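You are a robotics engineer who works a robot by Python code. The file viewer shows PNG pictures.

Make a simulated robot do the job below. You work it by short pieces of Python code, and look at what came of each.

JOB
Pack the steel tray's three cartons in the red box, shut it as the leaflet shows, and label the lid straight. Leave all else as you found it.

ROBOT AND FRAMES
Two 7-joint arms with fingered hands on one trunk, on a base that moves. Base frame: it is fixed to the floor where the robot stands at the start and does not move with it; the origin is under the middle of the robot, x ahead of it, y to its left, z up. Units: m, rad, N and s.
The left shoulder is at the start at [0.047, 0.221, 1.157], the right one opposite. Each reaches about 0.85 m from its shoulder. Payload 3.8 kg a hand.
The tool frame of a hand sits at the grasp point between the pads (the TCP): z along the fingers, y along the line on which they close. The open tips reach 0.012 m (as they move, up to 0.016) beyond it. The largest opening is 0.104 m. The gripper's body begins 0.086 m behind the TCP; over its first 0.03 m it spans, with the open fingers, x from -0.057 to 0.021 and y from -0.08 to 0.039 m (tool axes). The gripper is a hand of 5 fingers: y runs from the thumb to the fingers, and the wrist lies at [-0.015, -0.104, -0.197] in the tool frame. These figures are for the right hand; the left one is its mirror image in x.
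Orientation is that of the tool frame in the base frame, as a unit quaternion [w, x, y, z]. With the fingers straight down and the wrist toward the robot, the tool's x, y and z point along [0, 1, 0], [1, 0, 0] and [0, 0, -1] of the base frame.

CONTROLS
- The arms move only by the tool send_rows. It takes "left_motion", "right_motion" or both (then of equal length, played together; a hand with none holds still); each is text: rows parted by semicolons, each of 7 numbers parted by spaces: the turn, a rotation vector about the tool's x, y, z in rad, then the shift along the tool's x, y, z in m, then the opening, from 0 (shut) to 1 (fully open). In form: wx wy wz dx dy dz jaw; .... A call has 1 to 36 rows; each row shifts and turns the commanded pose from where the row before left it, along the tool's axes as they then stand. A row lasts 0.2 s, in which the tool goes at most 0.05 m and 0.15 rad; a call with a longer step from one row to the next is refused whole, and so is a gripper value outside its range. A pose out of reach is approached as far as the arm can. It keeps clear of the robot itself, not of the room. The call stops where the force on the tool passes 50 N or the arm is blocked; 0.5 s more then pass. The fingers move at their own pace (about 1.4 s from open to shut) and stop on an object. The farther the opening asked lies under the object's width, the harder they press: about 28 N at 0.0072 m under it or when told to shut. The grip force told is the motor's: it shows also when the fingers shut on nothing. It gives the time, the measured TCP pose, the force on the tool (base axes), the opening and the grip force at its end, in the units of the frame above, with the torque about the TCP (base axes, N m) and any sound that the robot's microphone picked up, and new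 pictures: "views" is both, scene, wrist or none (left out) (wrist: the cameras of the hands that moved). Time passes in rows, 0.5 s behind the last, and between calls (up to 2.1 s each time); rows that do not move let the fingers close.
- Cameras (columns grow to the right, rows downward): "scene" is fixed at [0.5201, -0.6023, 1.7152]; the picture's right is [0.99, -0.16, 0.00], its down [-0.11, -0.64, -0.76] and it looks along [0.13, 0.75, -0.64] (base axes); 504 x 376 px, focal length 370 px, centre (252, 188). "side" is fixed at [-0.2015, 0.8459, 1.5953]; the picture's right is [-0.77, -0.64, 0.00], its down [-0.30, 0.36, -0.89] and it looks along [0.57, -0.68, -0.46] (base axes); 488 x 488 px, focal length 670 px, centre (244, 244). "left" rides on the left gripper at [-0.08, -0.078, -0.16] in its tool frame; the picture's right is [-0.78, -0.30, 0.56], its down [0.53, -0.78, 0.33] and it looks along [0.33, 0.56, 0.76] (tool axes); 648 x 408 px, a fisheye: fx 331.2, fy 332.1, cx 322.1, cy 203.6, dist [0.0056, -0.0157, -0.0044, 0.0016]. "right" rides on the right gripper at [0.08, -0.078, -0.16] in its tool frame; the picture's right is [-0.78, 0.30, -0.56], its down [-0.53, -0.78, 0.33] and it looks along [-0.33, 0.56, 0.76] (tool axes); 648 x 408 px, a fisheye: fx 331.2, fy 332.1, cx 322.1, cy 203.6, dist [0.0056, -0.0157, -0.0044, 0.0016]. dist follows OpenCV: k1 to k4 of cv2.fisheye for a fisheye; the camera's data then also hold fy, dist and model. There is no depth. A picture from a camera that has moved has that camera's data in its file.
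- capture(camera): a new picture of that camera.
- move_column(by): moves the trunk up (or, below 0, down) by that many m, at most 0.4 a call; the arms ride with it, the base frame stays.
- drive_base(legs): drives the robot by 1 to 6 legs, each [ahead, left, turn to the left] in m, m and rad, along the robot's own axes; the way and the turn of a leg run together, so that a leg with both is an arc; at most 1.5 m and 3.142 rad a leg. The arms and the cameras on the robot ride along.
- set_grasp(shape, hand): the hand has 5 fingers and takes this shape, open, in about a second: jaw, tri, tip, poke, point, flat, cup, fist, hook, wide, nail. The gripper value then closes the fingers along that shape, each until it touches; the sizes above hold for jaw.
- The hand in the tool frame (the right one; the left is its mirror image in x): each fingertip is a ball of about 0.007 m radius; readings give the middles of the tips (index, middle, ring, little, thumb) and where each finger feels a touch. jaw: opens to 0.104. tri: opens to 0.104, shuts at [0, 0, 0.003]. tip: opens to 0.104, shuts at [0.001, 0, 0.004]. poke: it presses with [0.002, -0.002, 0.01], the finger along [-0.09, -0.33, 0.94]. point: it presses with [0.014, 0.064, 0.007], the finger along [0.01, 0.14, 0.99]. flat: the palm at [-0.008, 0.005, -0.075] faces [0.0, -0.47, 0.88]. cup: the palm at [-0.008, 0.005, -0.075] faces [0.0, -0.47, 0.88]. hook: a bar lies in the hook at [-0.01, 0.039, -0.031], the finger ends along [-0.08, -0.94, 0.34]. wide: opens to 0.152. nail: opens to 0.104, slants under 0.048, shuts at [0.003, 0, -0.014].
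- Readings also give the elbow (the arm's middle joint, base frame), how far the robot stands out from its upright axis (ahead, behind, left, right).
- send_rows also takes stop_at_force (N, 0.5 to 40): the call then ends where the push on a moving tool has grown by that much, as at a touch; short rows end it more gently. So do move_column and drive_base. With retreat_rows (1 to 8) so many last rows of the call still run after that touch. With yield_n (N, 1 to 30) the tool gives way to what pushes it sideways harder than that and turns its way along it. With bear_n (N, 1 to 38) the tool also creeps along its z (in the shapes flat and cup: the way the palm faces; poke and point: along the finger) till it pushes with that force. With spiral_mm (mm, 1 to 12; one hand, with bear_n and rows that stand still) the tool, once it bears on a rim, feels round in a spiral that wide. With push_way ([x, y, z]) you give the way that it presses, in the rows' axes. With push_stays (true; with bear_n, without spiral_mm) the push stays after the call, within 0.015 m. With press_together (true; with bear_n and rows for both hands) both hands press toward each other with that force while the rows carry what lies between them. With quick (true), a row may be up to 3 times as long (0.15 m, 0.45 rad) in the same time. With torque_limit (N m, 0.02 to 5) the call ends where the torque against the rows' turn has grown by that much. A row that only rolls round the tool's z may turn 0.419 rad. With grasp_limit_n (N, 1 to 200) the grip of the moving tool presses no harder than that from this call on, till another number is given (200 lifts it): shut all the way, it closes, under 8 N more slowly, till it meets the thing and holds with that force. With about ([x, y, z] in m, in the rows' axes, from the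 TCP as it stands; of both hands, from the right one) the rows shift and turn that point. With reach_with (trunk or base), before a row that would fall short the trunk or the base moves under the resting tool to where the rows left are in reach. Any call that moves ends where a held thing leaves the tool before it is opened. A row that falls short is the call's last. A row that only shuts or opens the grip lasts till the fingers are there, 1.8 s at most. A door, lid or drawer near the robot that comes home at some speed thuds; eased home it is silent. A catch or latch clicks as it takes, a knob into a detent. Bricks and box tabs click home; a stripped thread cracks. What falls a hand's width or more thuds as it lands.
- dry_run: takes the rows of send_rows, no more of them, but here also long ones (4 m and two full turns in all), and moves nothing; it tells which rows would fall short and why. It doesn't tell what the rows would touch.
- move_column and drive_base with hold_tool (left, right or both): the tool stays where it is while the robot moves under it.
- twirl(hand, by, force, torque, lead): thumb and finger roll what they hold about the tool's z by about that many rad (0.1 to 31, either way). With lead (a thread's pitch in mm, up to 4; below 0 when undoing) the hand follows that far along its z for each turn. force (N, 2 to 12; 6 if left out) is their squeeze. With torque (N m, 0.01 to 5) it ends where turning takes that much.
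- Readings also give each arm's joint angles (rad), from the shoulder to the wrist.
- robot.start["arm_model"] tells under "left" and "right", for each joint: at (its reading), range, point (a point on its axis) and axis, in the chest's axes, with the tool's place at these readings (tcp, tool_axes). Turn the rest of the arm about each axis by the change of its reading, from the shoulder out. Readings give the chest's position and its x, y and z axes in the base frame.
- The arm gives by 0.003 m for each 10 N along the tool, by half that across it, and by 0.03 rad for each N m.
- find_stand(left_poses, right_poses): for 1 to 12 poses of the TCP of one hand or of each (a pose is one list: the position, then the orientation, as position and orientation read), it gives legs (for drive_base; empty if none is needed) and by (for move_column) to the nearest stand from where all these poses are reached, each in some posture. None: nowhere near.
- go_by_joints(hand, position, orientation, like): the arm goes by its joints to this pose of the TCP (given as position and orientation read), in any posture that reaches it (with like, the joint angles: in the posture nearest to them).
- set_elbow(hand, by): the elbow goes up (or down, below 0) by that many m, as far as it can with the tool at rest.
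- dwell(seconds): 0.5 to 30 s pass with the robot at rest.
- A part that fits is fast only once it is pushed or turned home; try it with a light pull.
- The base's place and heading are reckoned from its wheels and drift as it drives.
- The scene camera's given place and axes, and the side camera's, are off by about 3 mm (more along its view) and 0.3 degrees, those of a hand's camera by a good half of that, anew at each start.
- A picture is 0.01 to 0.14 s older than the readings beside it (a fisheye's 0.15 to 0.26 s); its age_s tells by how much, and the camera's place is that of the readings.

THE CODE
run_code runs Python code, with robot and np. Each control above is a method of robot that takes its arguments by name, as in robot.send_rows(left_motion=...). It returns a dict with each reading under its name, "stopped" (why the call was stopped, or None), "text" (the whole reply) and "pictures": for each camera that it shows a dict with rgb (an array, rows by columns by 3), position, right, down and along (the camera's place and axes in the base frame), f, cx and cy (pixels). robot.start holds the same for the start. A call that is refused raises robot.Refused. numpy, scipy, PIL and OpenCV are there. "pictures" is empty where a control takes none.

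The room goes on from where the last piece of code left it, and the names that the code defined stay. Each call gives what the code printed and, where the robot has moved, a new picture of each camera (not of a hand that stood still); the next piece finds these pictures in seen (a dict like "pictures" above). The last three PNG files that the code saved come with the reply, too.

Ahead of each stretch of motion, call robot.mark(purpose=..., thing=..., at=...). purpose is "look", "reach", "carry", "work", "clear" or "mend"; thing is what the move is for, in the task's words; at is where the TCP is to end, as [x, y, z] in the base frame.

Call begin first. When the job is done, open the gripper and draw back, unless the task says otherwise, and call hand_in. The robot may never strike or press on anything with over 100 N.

Request:
begin()

```text
The code runs in /workdir/runs/start0.
t: 0.0
left_position: [0.4319, 0.1566, 0.9517]
left_orientation: [0.0, 0.707, 0.707, 0.0]
left_force: [0.2, -0.3, 0.0]
left_moment: [0.02, 0.0, 0.0]
left_finger_gap: 0.1037
left_gripper_force: 0.1
left_shape: jaw
left_fingertips: [[-0.0053, 0.0581, 0.0023], [0.0105, 0.0586, 0.0034], [0.0277, 0.06, 0.0], [0.0422, 0.0565, -0.0188], [-0.0002, -0.0601, 0.0015]]
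left_joint angles: [0.398, 0.141, -0.218, 2.391, 0.052, -1.991, 0.276]
left_elbow: [0.1524, 0.257, 0.885]
right_position: [0.4801, -0.214, 0.9448]
right_orientation: [0.0, 0.707, 0.707, 0.0]
right_force: [-0.1, -0.5, -0.7]
right_moment: [0.04, 0.02, -0.02]
right_finger_gap: 0.1036
right_gripper_force: 0.1
right_shape: jaw
right_fingertips: [[0.0059, 0.058, 0.0035], [-0.0105, 0.0588, 0.0035], [-0.0277, 0.0588, -0.0005], [-0.0436, 0.0571, -0.0186], [-0.0002, -0.059, 0.0022]]
right_joint angles: [0.464, 0.389, -0.122, 2.225, 0.339, -1.833, 0.339]
right_elbow: [0.1618, -0.3285, 0.9093]
trunk travel left (down, up): [-0.234, 0.222]
robot x, y, heading: [-0.0028, 0.0018, 0.001]
stands out: [0.557, 0.316, 0.314, 0.395]
chest position: [0.0083, -0.0006, 1.1627]
chest axes: [[0.9915, 0.0, -0.1302], [0.0, 1.0, 0.0], [0.1302, 0.0, 0.9915]]
at 0 s; pictures: scene, right, left, side
```

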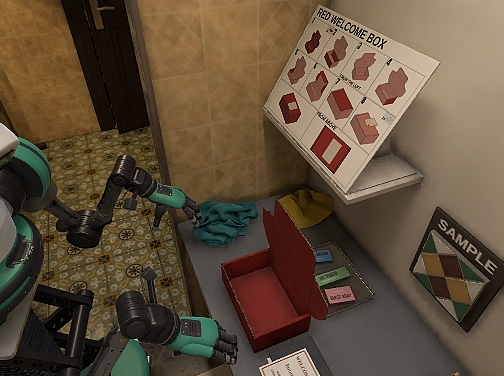

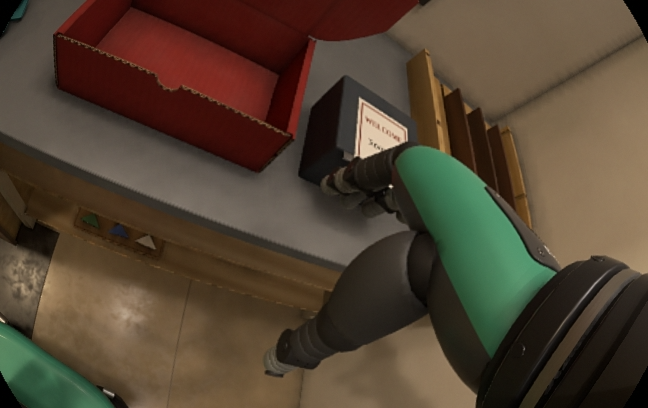

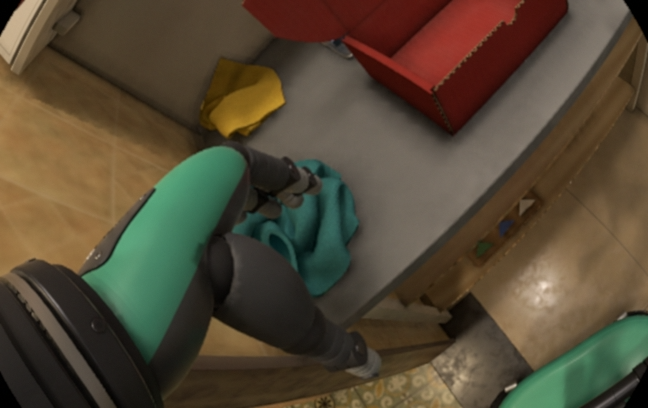

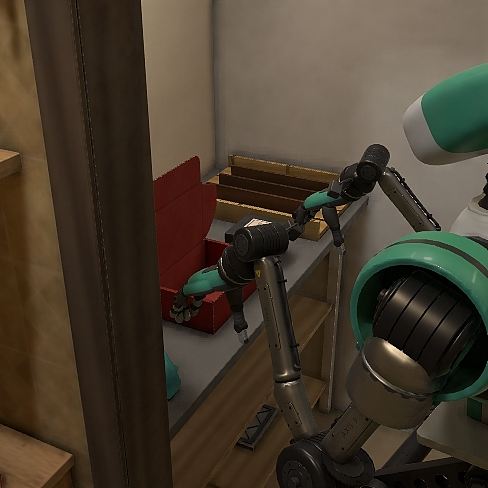

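```python
from PIL import Image
import cv2, json
print(robot.start.keys())
P0=robot.start['pictures']
for k,v in P0.items():
    print(k,{a:(b if a!='rgb' else b.shape) for a,b in v.items()})
def crop(img,box,s,name):
    im=Image.fromarray(img).crop(box); im=im.resize((int(im.width*s),int(im.height*s)),Image.LANCZOS); im.save(name)
crop(P0['scene']['rgb'],(255,0,445,200),6,'a.png')
crop(P0['scene']['rgb'],(200,180,400,376),6,'b.png')
crop(P0['side']['rgb'],(140,130,380,370),5,'c.png')
print(robot.start['arm_model'])
```

```text
dict_keys(['stopped', 'text', 't', 'left_position', 'left_orientation', 'left_force', 'left_moment', 'left_finger_gap', 'left_gripper_force', 'left_shape', 'left_fingertips', 'left_joint angles', 'left_elbow', 'right_position', 'right_orientation', 'right_force', 'right_moment', 'right_finger_gap', 'right_gripper_force', 'right_shape', 'right_fingertips', 'right_joint angles', 'right_elbow', 'trunk travel left (down, up)', 'robot x, y, heading', 'stands out', 'chest position', 'chest axes', 'pictures', 'arm_model'])
scene {'position': array([ 0.5201, -0.6023,  1.7152]), 'right': array([ 0.9863, -0.1648,  0.    ]), 'down': array([-0.1063, -0.6361, -0.7643]), 'along': array([ 0.126 ,  0.7538, -0.6449]), 'f': 370.5, 'cx': 252.0, 'cy': 188.0, 'age_s': 0.109, 'rgb': (376, 504, 3)}
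right {'position': array([ 0.4037, -0.1353,  1.1049]), 'right': array([ 0.2966, -0.7761,  0.5566]), 'down': array([-0.7769, -0.535 , -0.332 ]), 'along': array([ 0.5554, -0.3339, -0.7616]), 'f': 331.2, 'cx': 322.1, 'cy': 203.6, 'fy': 332.1, 'dist': array([ 0.0056, -0.0157, -0.0044,  0.0016]), 'model': 'fisheye', 'age_s': 0.227, 'rgb': (408, 648, 3)}
left {'position': array([0.3545, 0.0767, 1.1135]), 'right': array([-0.2975, -0.7754, -0.557 ]), 'down': array([-0.7757,  0.5364, -0.3326]), 'along': array([ 0.5566,  0.3331, -0.761 ]), 'f': 331.2, 'cx': 322.1, 'cy': 203.6, 'fy': 332.1, 'dist': array([ 0.0056, -0.0157, -0.0044,  0.0016]), 'model': 'fisheye', 'age_s': 0.198, 'rgb': (408, 648, 3)}
side {'position': array([-0.2015,  0.8459,  1.5953]), 'right': array([-0.7683, -0.6401,  0.    ]), 'down': array([-0.2962,  0.3555, -0.8865]), 'along': array([ 0.5674, -0.6811, -0.4627]), 'f': 670.4, 'cx': 244.0, 'cy': 244.0, 'age_s': 0.114, 'rgb': (488, 488, 3)}
{'left': {'at': [0.39794, 0.14172, -0.21782, 2.39145, 0.05306, -1.99072, 0.27629], 'range': [[-1.15192, 2.96706], [-0.40143, 2.56563], [-2.56563, 2.56563], [0.03491, 2.51327], [-2.86234, 2.86234], [-2.00713, 2.00713], [-3.00197, 3.00197]], 'point': [[0.0399, 0.1521, 0.0001], [0.0399, 0.2211, 0.0001], [0.0735, 0.2335, -0.0798], [0.1789, 0.256, -0.256], [0.2422, 0.2281, -0.1717], [0.3182, 0.1725, 0.0305], [0.3567, 0.1725, -0.0088]], 'axis': [[0.0, -1.0, 0.0], [0.9218, 0.0, 0.3876], [-0.3837, -0.1413, 0.9126], [-0.1457, -0.9666, -0.2109], [-0.341, 0.2492, -0.9064], [-0.1948, -0.962, -0.1912], [-0.7007, 0.0001, 0.7135]], 'slides': [False, False, False, False, False, False, False], 'tcp': [0.4474, 0.1575, -0.1515], 'tool_axes': [[0.0001, 1.0, 0.0], [0.9915, -0.0001, 0.1302], [0.1302, 0.0, -0.9915]]}, 'right': {'at': [0.46391, 0.38921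, -0.1227, 2.2246, 0.33859, -1.83225, 0.33824], 'range': [[-1.15192, 2.96706], [-0.40143, 2.56563], [-2.56563, 2.56563], [0.03491, 2.51327], [-2.86234, 2.86234], [-2.00713, 2.00713], [-3.00197, 3.00197]], 'point': [[0.0399, -0.1521, 0.0001], [0.0399, -0.2211, 0.0001], [0.0761, -0.2543, -0.0724], [0.1876, -0.3286, -0.2296], [0.2629, -0.3018, -0.1554], [0.3676, -0.2303, 0.0281], [0.4061, -0.2303, -0.0111]], 'axis': [[0.0, -1.0, 0.0], [-0.8943, 0.0, -0.4475], [0.414, -0.3795, -0.8274], [-0.0591, -0.9183, 0.3915], [0.4692, 0.3206, 0.8228], [0.2368, -0.9433, 0.2326], [0.7006, 0.0, -0.7135]], 'slides': [False, False, False, False, False, False, False], 'tcp': [0.4968, -0.2153, -0.1539], 'tool_axes': [[0.0, 1.0, -0.0001], [0.9915, 0.0, 0.1301], [0.1301, -0.0001, -0.9915]]}}
at 0 s; pictures: a.png, b.png, c.png
```

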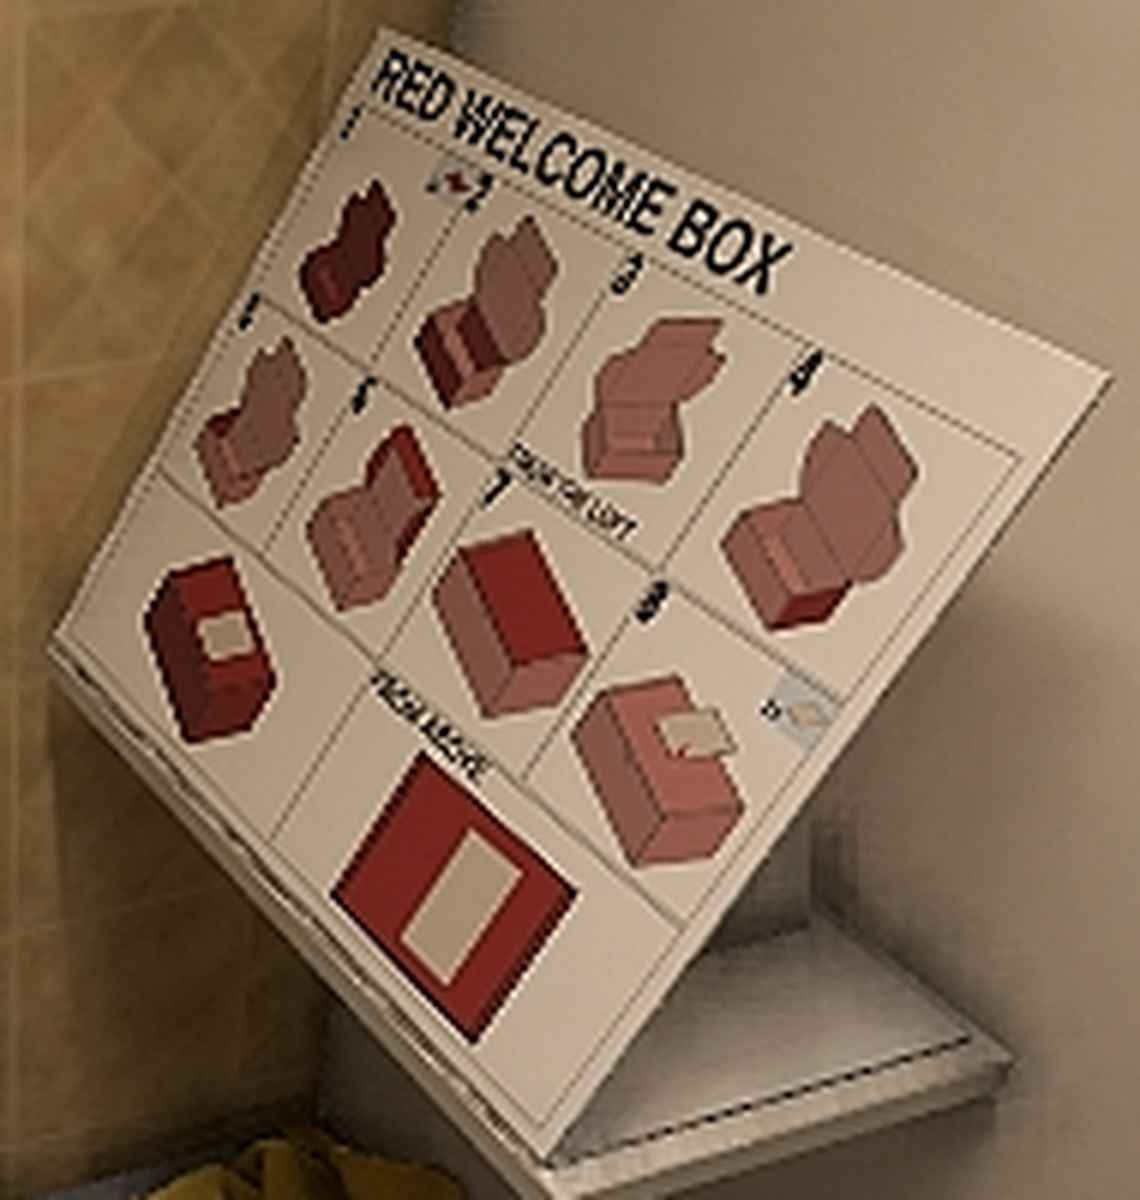

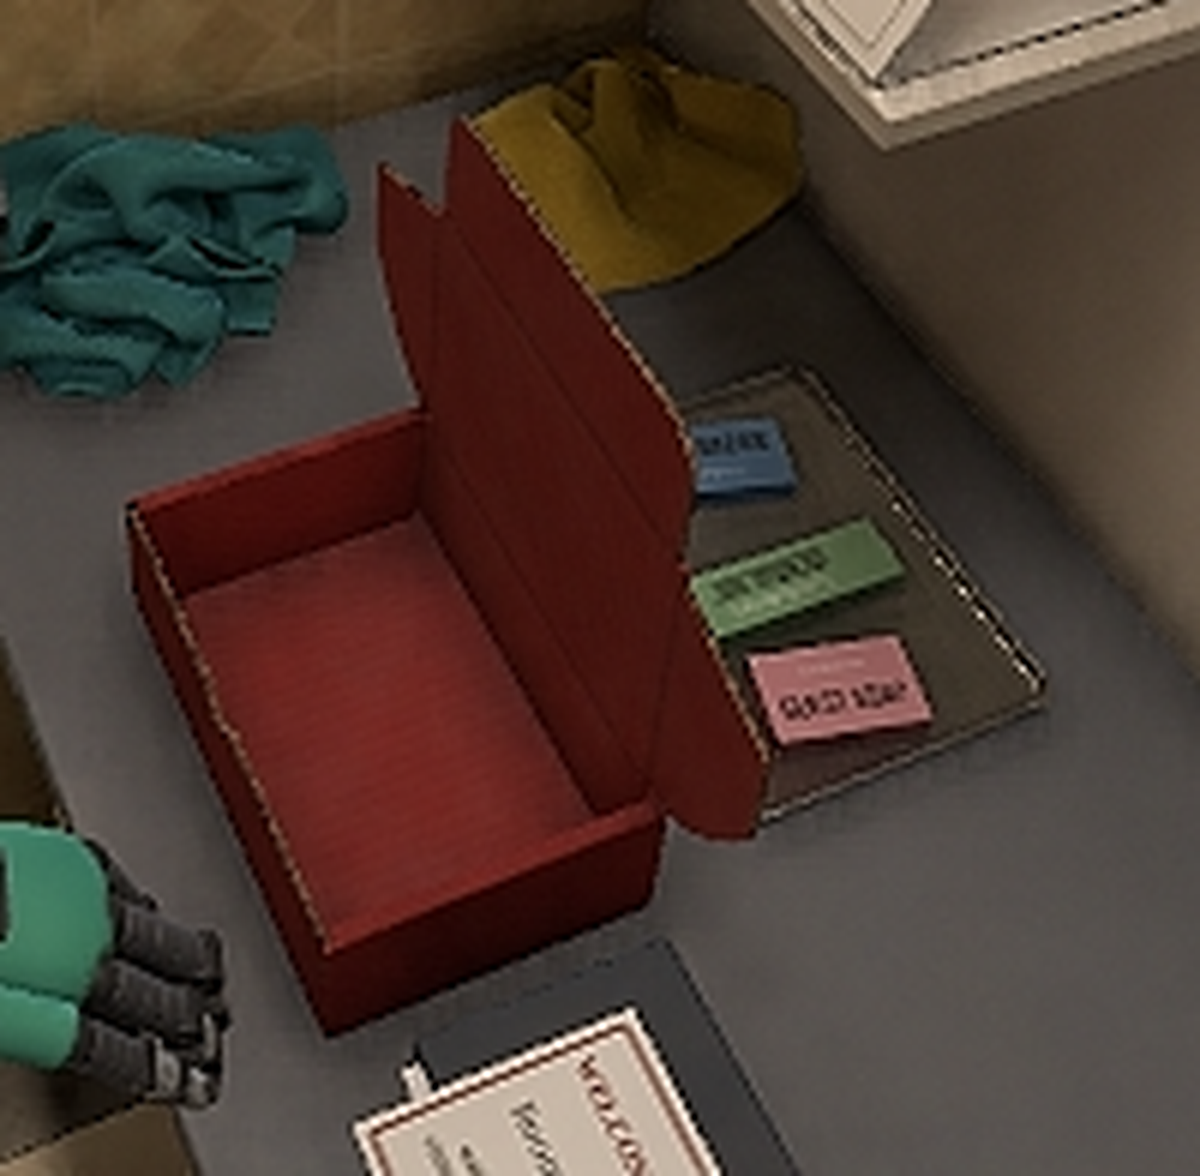

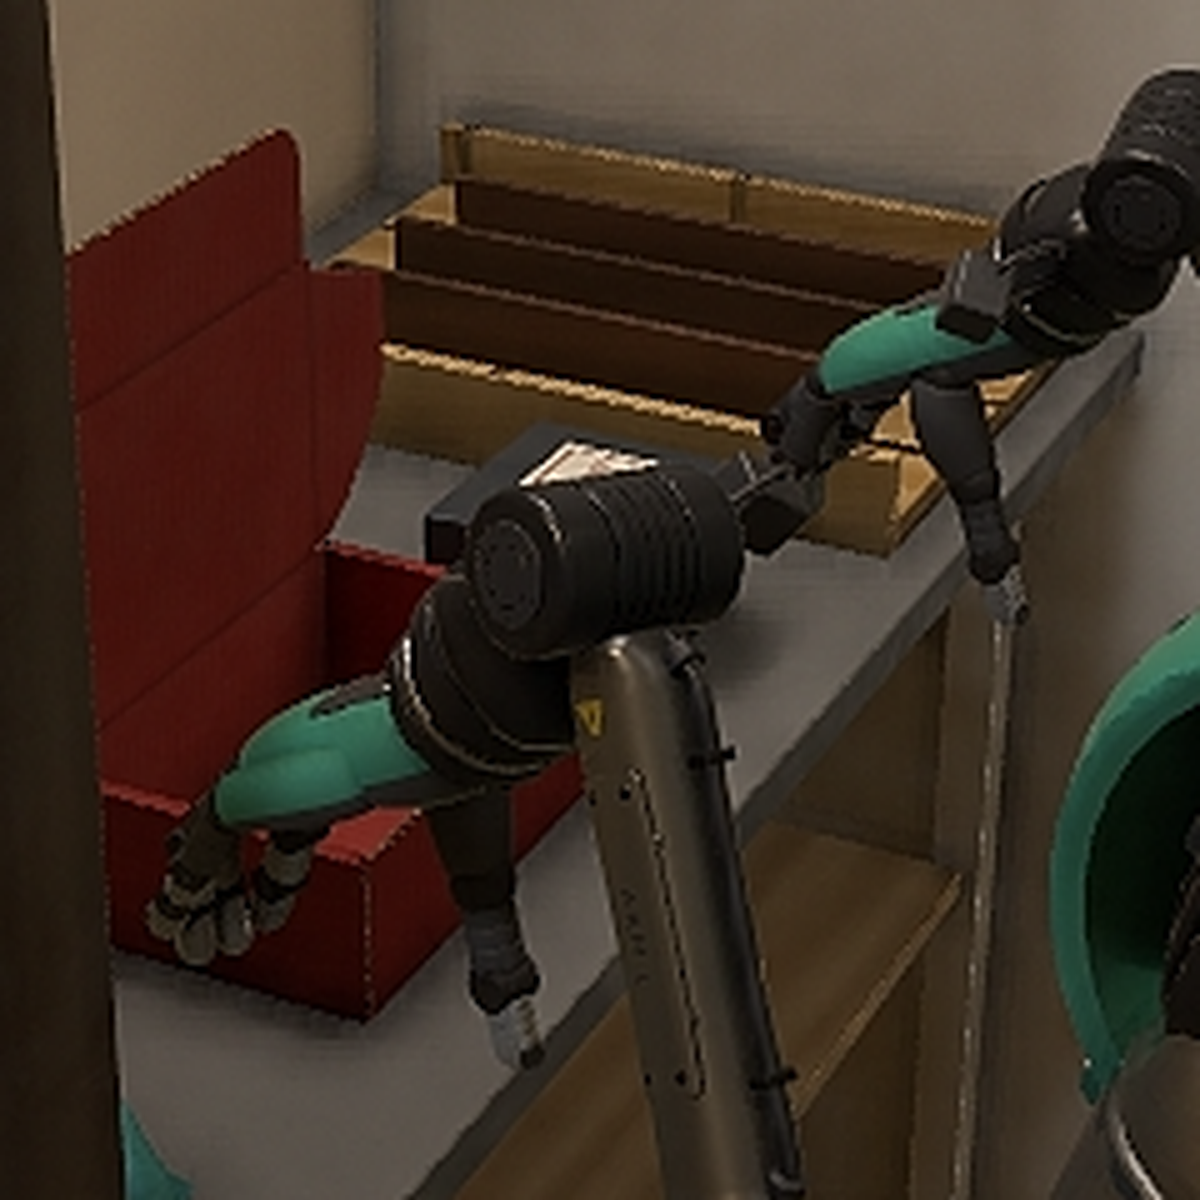

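```python
from scipy.spatial.transform import Rotation as Rot
def cap(cam):
    r=robot.capture(camera=cam); return r['pictures'][cam]
def capavg(cam,n=8):
    ps=[cap(cam) for i in range(n)]
    p=dict(ps[-1]); p['rgb']=np.clip(np.mean([q['rgb'].astype(float) for q in ps],0),0,255).round().astype(np.uint8); return p
def ray(p,u,v):
    if p.get('model')=='fisheye':
        x=(u-p['cx'])/p['f']; y=(v-p['cy'])/p['fy']; td=np.hypot(x,y); k=p['dist']; t=td
        for i in range(20):
            f=t*(1+k[0]*t**2+k[1]*t**4+k[2]*t**6+k[3]*t**8)-td
            df=1+3*k[0]*t**2+5*k[1]*t**4+7*k[2]*t**6+9*k[3]*t**8
            t-=f/df
        s=np.sin(t)/max(td,1e-9); d=np.array([x*s,y*s,np.cos(t)])
    else:
        d=np.array([(u-p['cx'])/p['f'],(v-p['cy'])/p['f'],1.]); d/=np.linalg.norm(d)
    return d[0]*np.array(p['right'])+d[1]*np.array(p['down'])+d[2]*np.array(p['along'])
def proj(p,X):
    X=np.asarray(X,float); d=X-np.array(p['position'])
    x=d@np.array(p['right']); y=d@np.array(p['down']); z=d@np.array(p['along'])
    if p.get('model')=='fisheye':
        r=np.hypot(x,y); t=np.arctan2(r,z); k=p['dist']; td=t*(1+k[0]*t**2+k[1]*t**4+k[2]*t**6+k[3]*t**8)
        s=td/np.maximum(r,1e-9); return np.stack([p['cx']+p['f']*x*s,p['cy']+p['fy']*y*s],-1)
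    return np.stack([p['cx']+p['f']*x/z,p['cy']+p['f']*y/z],-1)
def onz(p,u,v,z):
    d=ray(p,u,v); o=np.array(p['position']); return o+d*(z-o[2])/d[2]
def tri(*obs):
    A=np.zeros((3,3)); b=np.zeros(3)
    for p,u,v in obs:
        d=ray(p,u,v); M=np.eye(3)-np.outer(d,d); A+=M; b+=M@np.array(p['position'])
    X=np.linalg.solve(A,b)
    return X,[np.round(proj(p,X)-[u,v],1).tolist() for p,u,v in obs]
S0=capavg('scene',12); D0=capavg('side',8); R0=capavg('right',8); L0=capavg('left',8)
def c2(u,v,box,s): return (box[0]+u/s-0.5+0.5/s, box[1]+v/s-0.5+0.5/s)
src=np.float32([c2(u,v,(255,0),6) for u,v in [(382,28),(1112,375),(548,1165),(48,640)]])
W,H=1300,1300
M=cv2.getPerspectiveTransform(src,np.float32([[20,20],[W-20,20],[W-20,H-20],[20,H-20]]))
Image.fromarray(cv2.warpPerspective(S0['rgb'],M,(W,H),flags=cv2.INTER_LANCZOS4)).save('a.png')
crop(R0['rgb'],(30,0,450,230),3.5,'b.png')
crop(L0['rgb'],(220,0,600,200),3.5,'c.png')
```

```text
at 0 s; pictures: a.png, b.png, c.png
```

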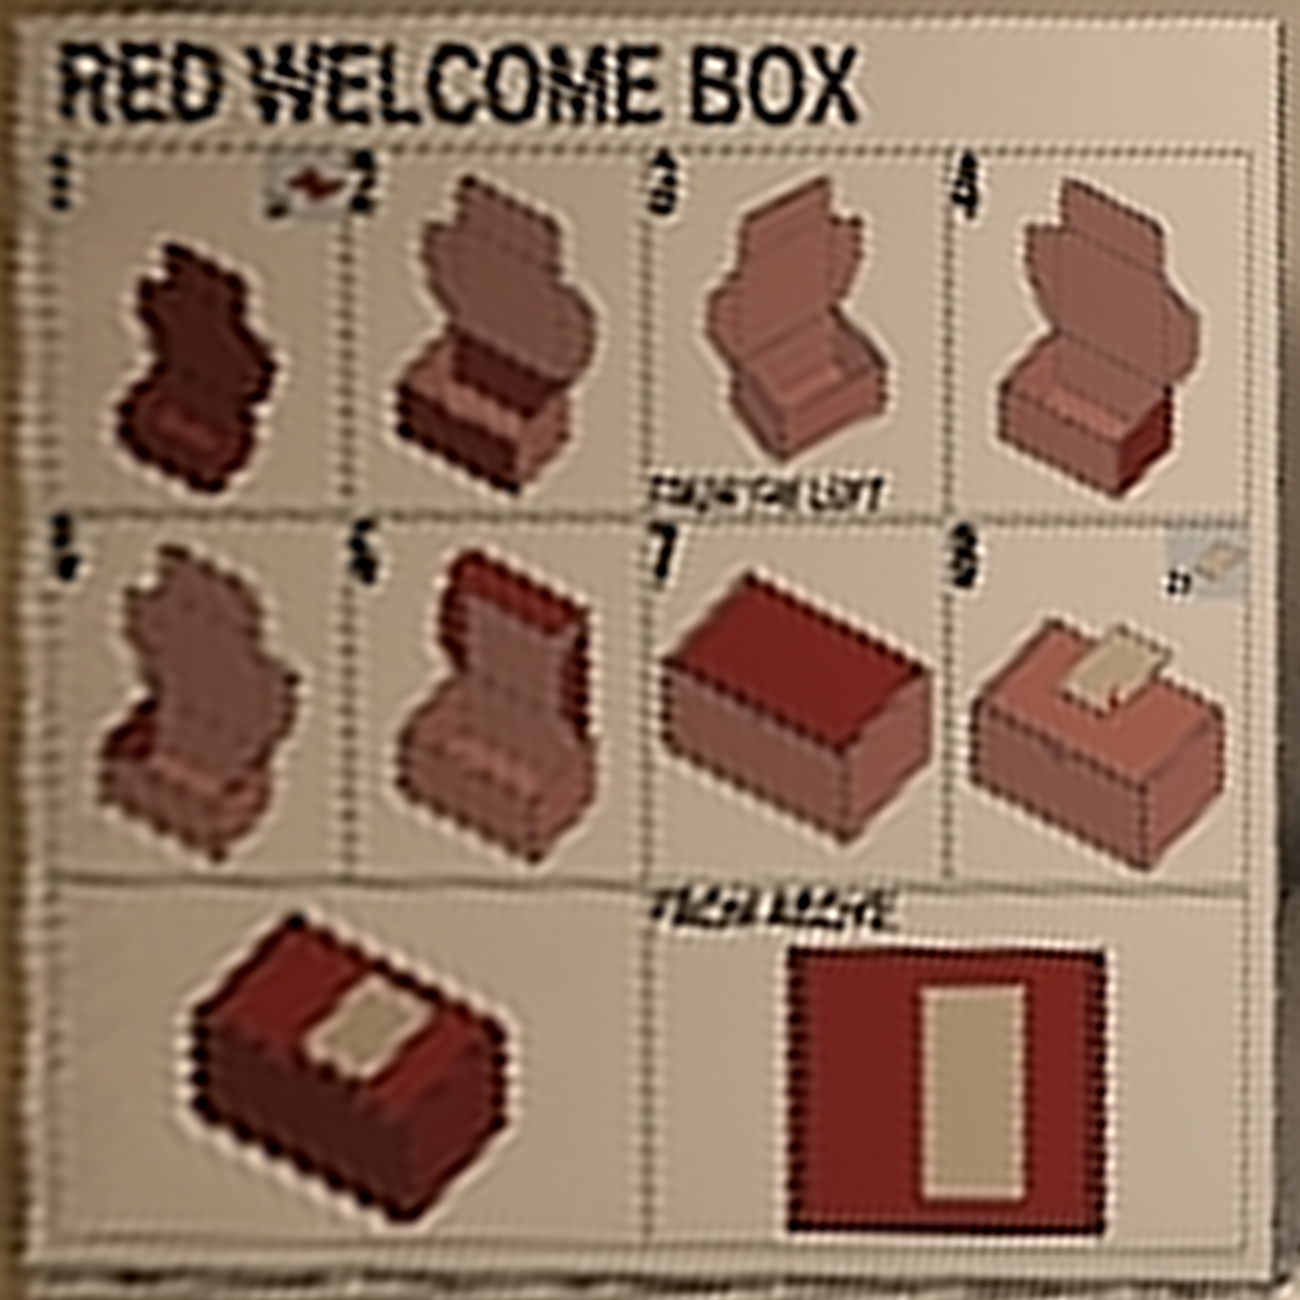

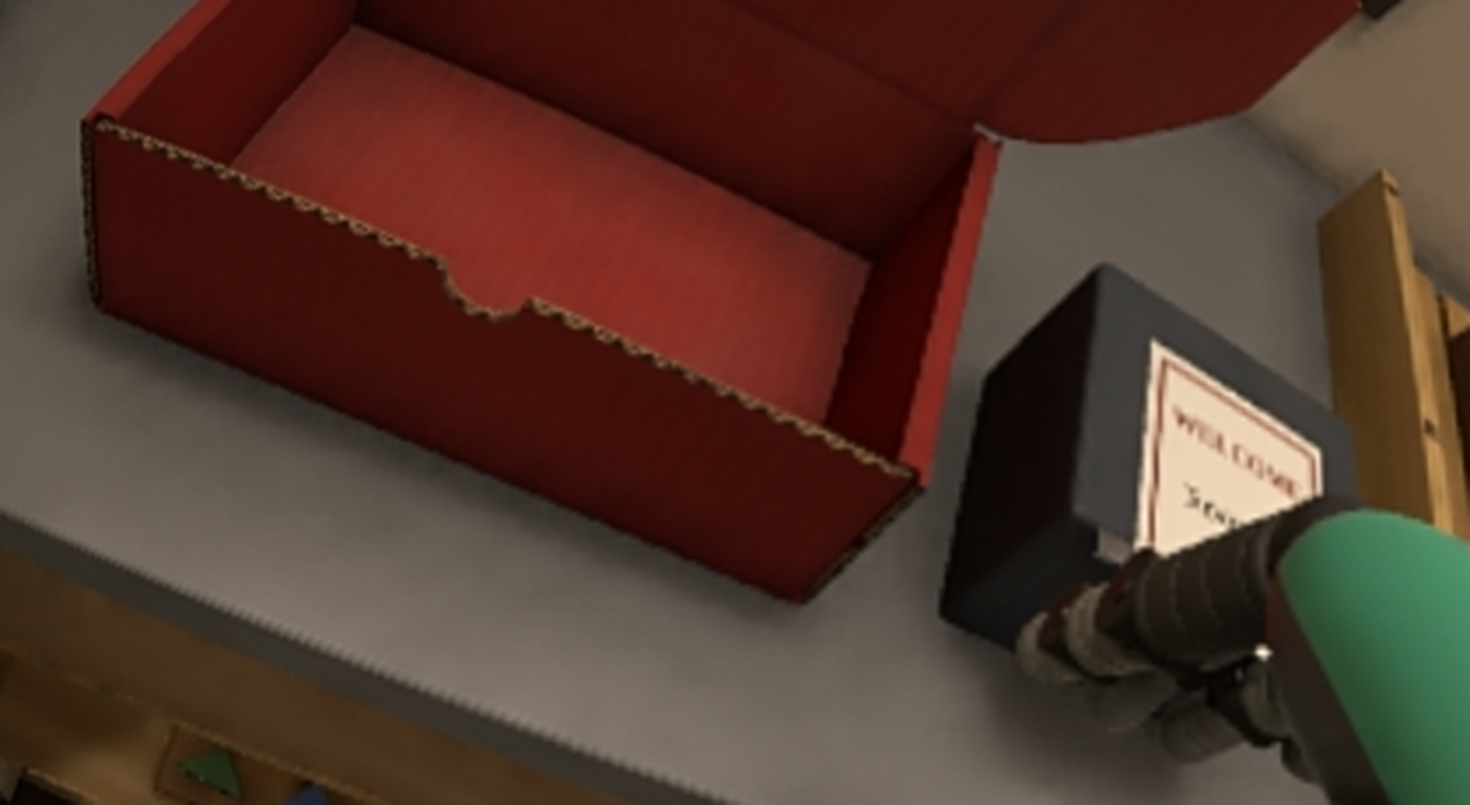

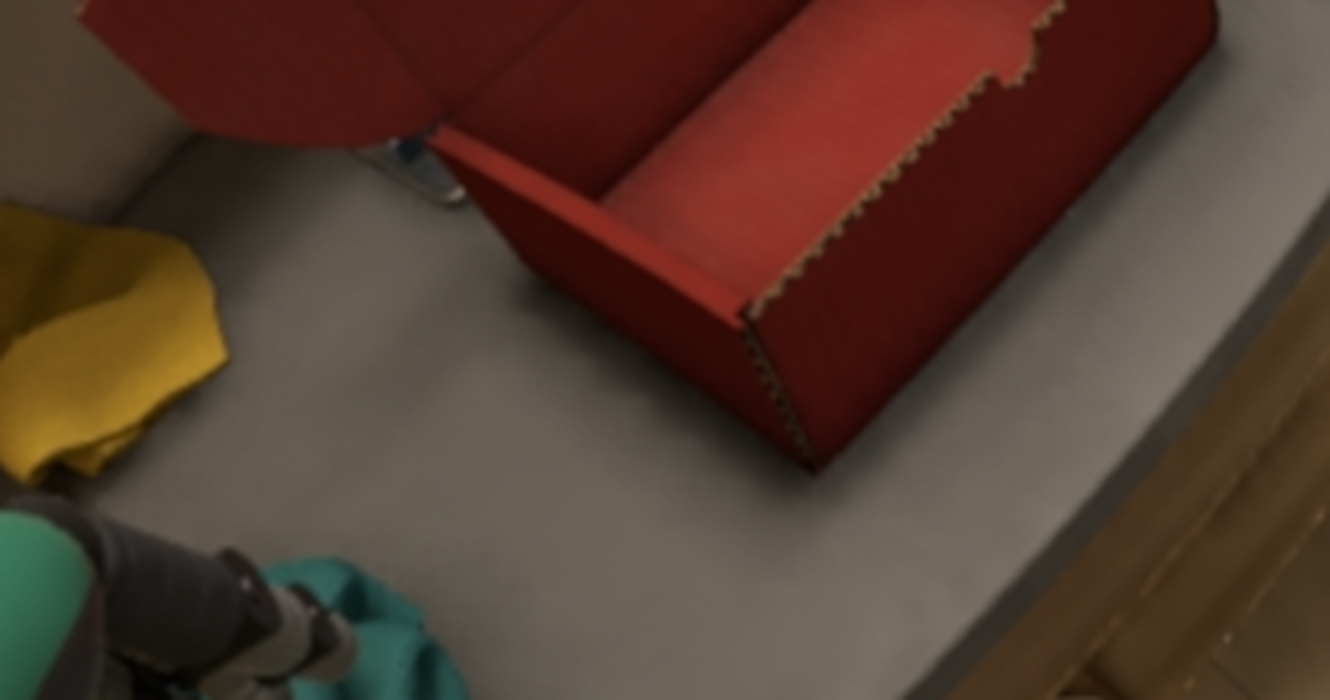

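```python
np.set_printoptions(precision=4,suppress=True,linewidth=160)
s_=lambda u,v:(S0,)+c2(u,v,(200,180),6)
r_=lambda u,v:(R0,)+c2(u,v,(30,0),3.5)
l_=lambda u,v:(L0,)+c2(u,v,(220,0),3.5)
d_=lambda u,v:(D0,)+c2(u,v,(140,130),5)
pts={'FLt':[s_(131,505),r_(86,120),l_(743,322),d_(365,862)],
'FRt':[s_(330,950),r_(922,485)],
'FLb':[r_(97,305),l_(815,474),d_(368,1018)],
'FRb':[s_(330,1035),r_(800,603),l_(1218,42)],
'BRt':[s_(662,815),r_(1000,143)],
'BLt':[s_(420,405),l_(432,140)],
'lidR top':[s_(685,568),d_(305,263)],
'flapR tip':[s_(768,762),d_(380,272),r_(1362,10)],
'flapL tip':[s_(383,163),l_(80,15)],
'tuckR':[s_(690,440),d_(290,133)],
'disp BL':[s_(665,938),r_(1105,262),d_(545,425)],
'disp FL':[s_(415,1045),r_(1075,515),d_(428,518)],
'lab BL':[s_(632,1010),r_(1153,340),d_(570,443)],
'floor BL':[s_(412,510),r_(355,25)],
}
for k,o in pts.items():
    X,e=tri(*o); print(k,X,e)
crop(S0['rgb'],(290,225,390,335),11,'a.png')
crop(S0['rgb'],(230,316,350,376),11,'b.png')
Image.fromarray(S0['rgb']).resize((1512,1128),Image.LANCZOS).save('c.png')
```

```text
FLt [0.5426 0.044  0.8996] [[-0.2, 0.8], [0.9, -1.4], [-3.7, 1.1], [1.1, -0.2]]
FRt [ 0.5963 -0.1786  0.8967] [[-0.3, 0.6], [-0.2, -1.5]]
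FLb [0.5433 0.0438 0.826 ] [[0.9, -0.0], [-2.1, 0.6], [1.1, -0.0]]
FRb [ 0.5936 -0.1792  0.8276] [[-1.4, 1.1], [1.0, 0.1], [-3.2, -1.1]]
BRt [ 0.7388 -0.1451  0.8984] [[-0.1, 0.5], [-0.2, -0.9]]
BLt [0.6831 0.0759 0.9032] [[-0.4, 1.3], [-3.2, -0.7]]
lidR top [ 0.7359 -0.1306  1.0425] [[-0.4, 0.5], [-0.5, -0.4]]
flapR tip [ 0.7507 -0.1962  1.0123] [[-0.2, 1.0], [-0.1, 0.2], [0.1, -1.9]]
flapL tip [0.6735 0.1256 1.0163] [[-0.0, 1.2], [-3.4, -0.2]]
tuckR [ 0.7336 -0.1218  1.105 ] [[-0.4, 0.4], [-0.5, -0.4]]
disp BL [ 0.6957 -0.2115  0.9334] [[-9.3, 1.2], [26.2, 2.0], [-10.0, 5.4]]
disp FL [ 0.6538 -0.2043  0.8929] [[12.2, -7.8], [-5.0, -30.4], [25.4, 9.1]]
lab BL [ 0.6867 -0.2308  0.9229] [[-5.9, 0.5], [18.0, 1.7], [-6.7, 4.2]]
floor BL [0.6814 0.0685 0.8333] [[0.2, 1.3], [-1.3, -2.5]]
at 0 s; pictures: a.png, b.png, c.png
```

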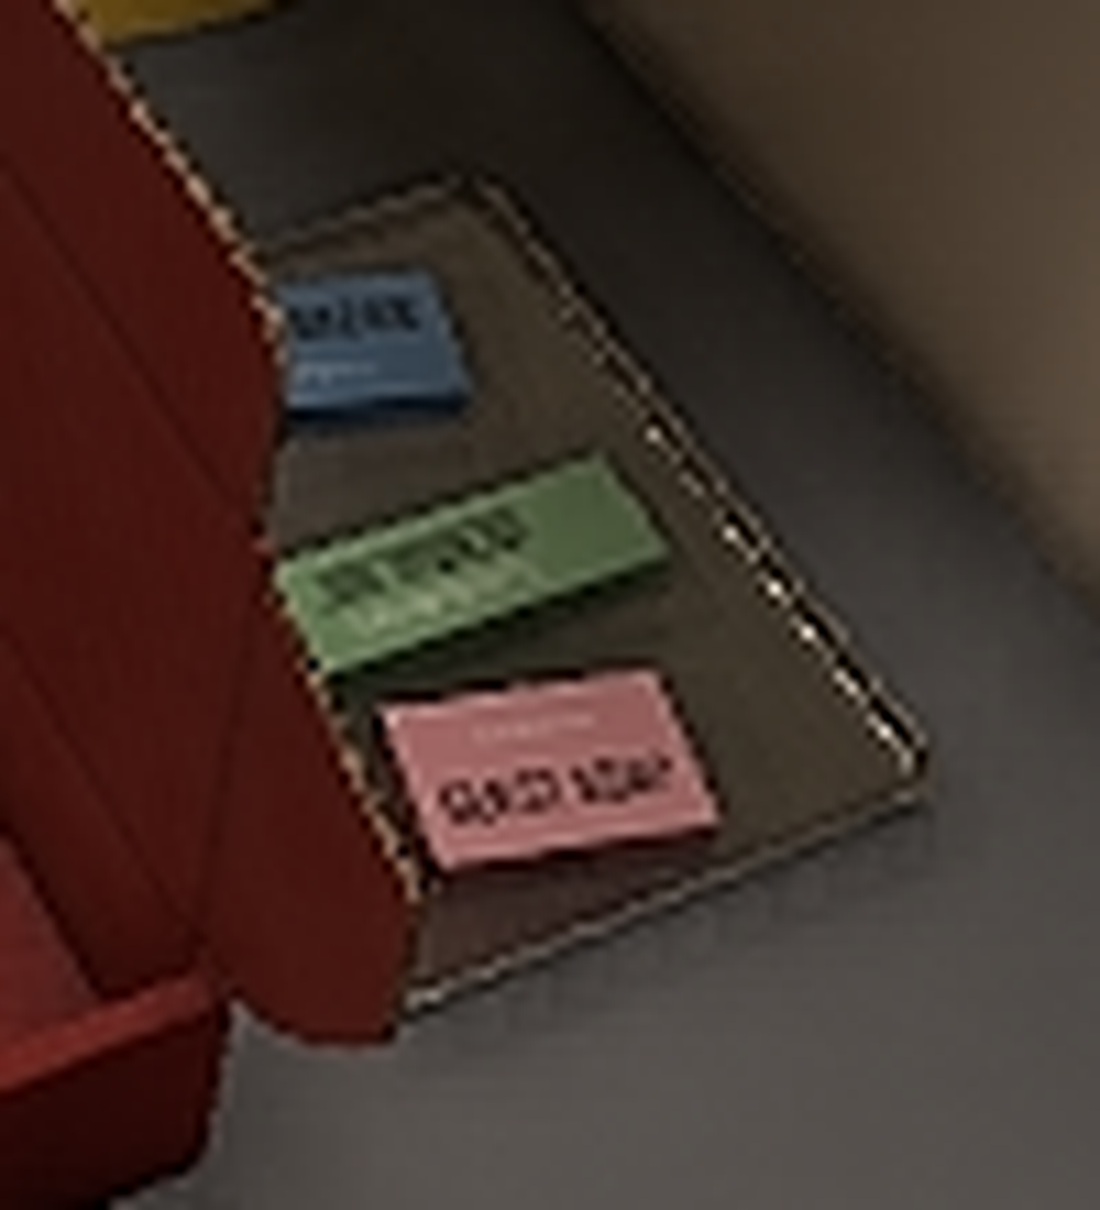

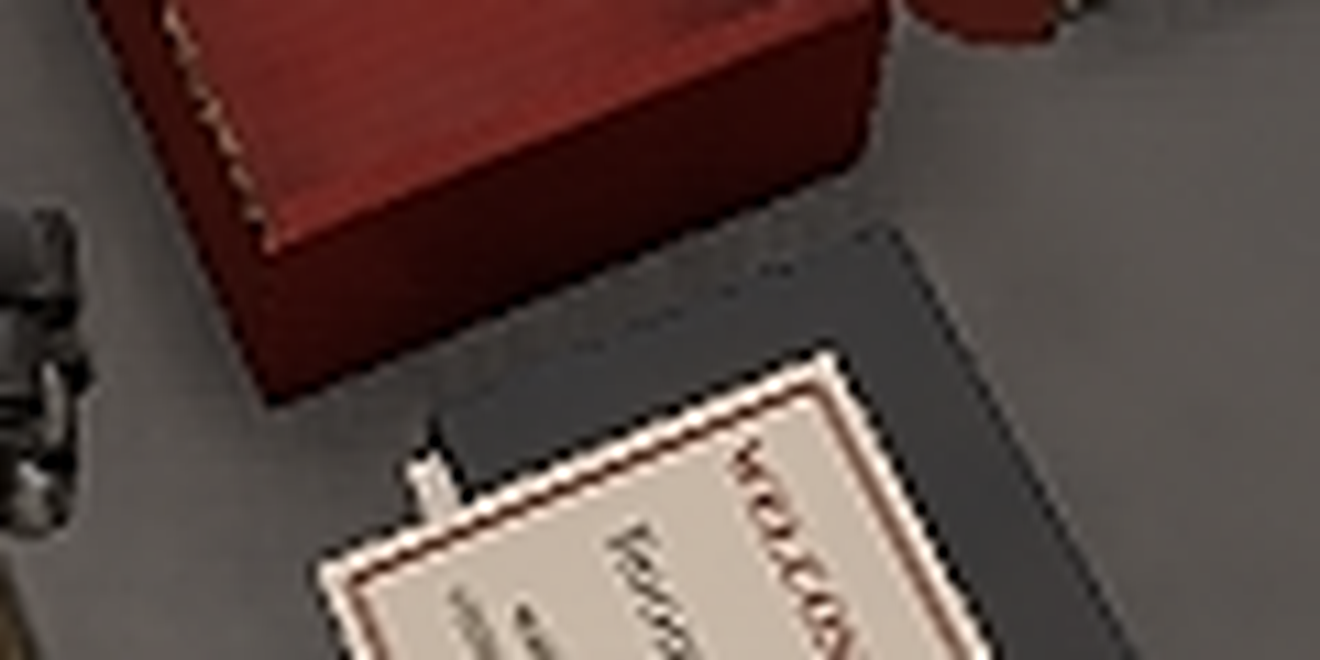

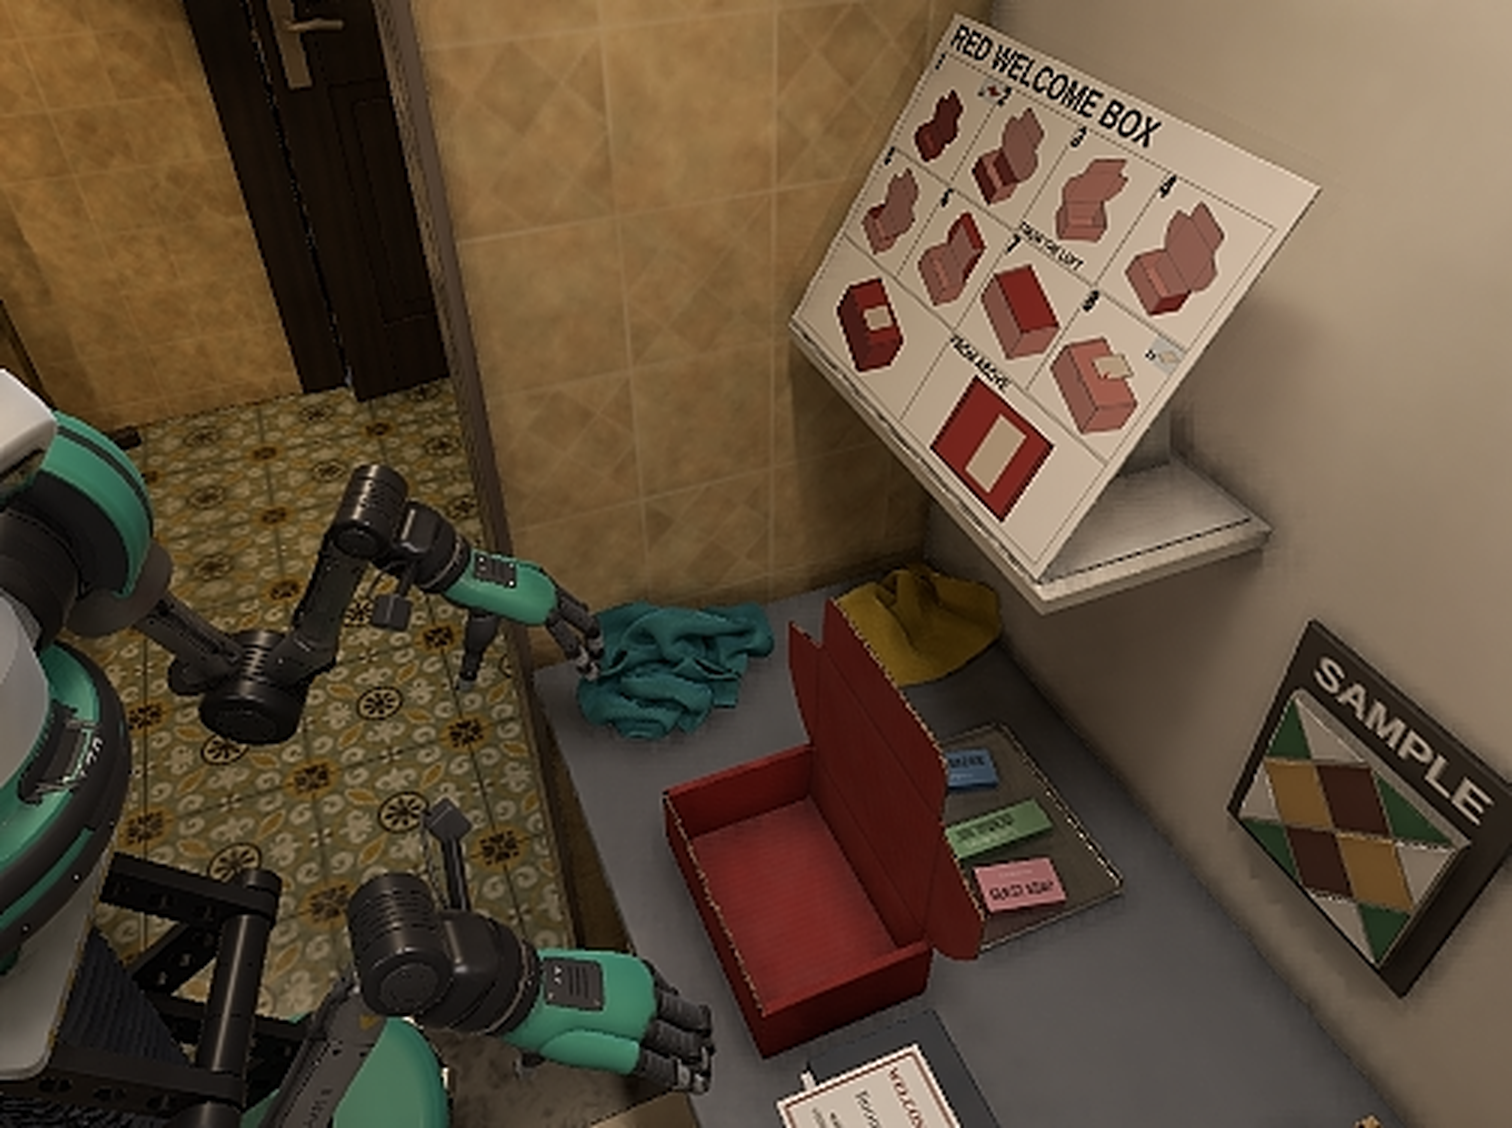

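```python
ZT=0.827
a_=lambda u,v:c2(u,v,(290,225),11)
for nm,h,cs in [('pink',0.022,[(383,708),(655,668),(720,825),(445,868)]),('green',0.022,[(275,570),(598,455),(668,552),(325,675)]),('blue',0.018,[(280,282),(430,268),(468,390),(290,408)]),('tray',0.012,[(470,178),(930,775),(410,1000),(260,250)])]:
    print(nm,[onz(S0,*a_(*c),ZT+h).round(3).tolist() for c in cs])
print('wall',[onz(S0,*c2(u,v,(0,0),3),ZT).round(3) for u,v in [(925,560),(1000,645),(1200,865),(1400,1085)]])
print('table front',[onz(S0,*c2(u,v,(0,0),3),ZT).round(3) for u,v in [(535,672),(630,940),(700,1125)]])
b_=lambda u,v:(S0,)+c2(u,v,(230,316),11)
for k,o in {'disp BL':[b_(890,228),r_(1105,262)],'disp FL':[b_(432,418),r_(1075,515)],'lab BL':[b_(830,350),r_(1153,340)],'bar':[b_(408,465),r_(1095,560)],'labBR':[r_(1322,452),d_(570,443)],'dispBR':[r_(1350,430),d_(545,425)],'dispBL2':[r_(1105,262),d_(428,518)]}.items():
    print(k,*tri(*o))
for z in (0.91,0.92,0.925,0.93):
    print(z,onz(*b_(320,568),z),onz(*b_(830,350),z))
crop(R0['rgb'],(290,60,460,240),7,'a.png')
crop(D0['rgb'],(205,195,305,265),12,'b.png')
```

```text
pink [[0.814, -0.045, 0.849], [0.885, -0.045, 0.849], [0.885, -0.091, 0.849], [0.815, -0.091, 0.849]]
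green [[0.8, -0.001, 0.849], [0.895, 0.02, 0.849], [0.901, -0.012, 0.849], [0.803, -0.034, 0.849]]
blue [[0.831, 0.094, 0.845], [0.873, 0.092, 0.845], [0.869, 0.05, 0.845], [0.82, 0.052, 0.845]]
tray [[0.897, 0.127, 0.839], [0.946, -0.08, 0.839], [0.799, -0.118, 0.839], [0.831, 0.111, 0.839]]
wall [array([0.902, 0.411, 0.827]), array([0.944, 0.25 , 0.827]), array([ 1.032, -0.063,  0.827]), array([ 1.093, -0.283,  0.827])]
table front [array([0.42 , 0.295, 0.827]), array([ 0.498, -0.053,  0.827]), array([ 0.539, -0.221,  0.827])]
disp BL [ 0.7253 -0.1959  0.8962] [[-0.1, 0.6], [-0.2, -1.1]]
disp FL [ 0.6216 -0.2196  0.8958] [[-0.3, 0.6], [-0.2, -1.5]]
lab BL [ 0.7048 -0.2208  0.8985] [[-0.2, 0.7], [-0.2, -1.4]]
bar [ 0.6139 -0.2292  0.8957] [[-0.6, 1.1], [-0.3, -2.8]]
labBR [ 0.7182 -0.2951  0.9001] [[0.3, -0.6], [0.2, 0.3]]
dispBR [ 0.7439 -0.3071  0.8983] [[-0.0, -0.3], [0.2, 0.1]]
dispBL2 [ 0.7235 -0.1965  0.8965] [[-0.1, -0.2], [0.1, 0.0]]
0.91 [ 0.5933 -0.2505  0.91  ] [ 0.7032 -0.2247  0.91  ]
0.92 [ 0.5924 -0.2549  0.92  ] [ 0.7009 -0.2294  0.92  ]
0.925 [ 0.592  -0.2571  0.925 ] [ 0.6998 -0.2317  0.925 ]
0.93 [ 0.5915 -0.2593  0.93  ] [ 0.6986 -0.2341  0.93  ]
at 0 s; pictures: a.png, b.png
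```

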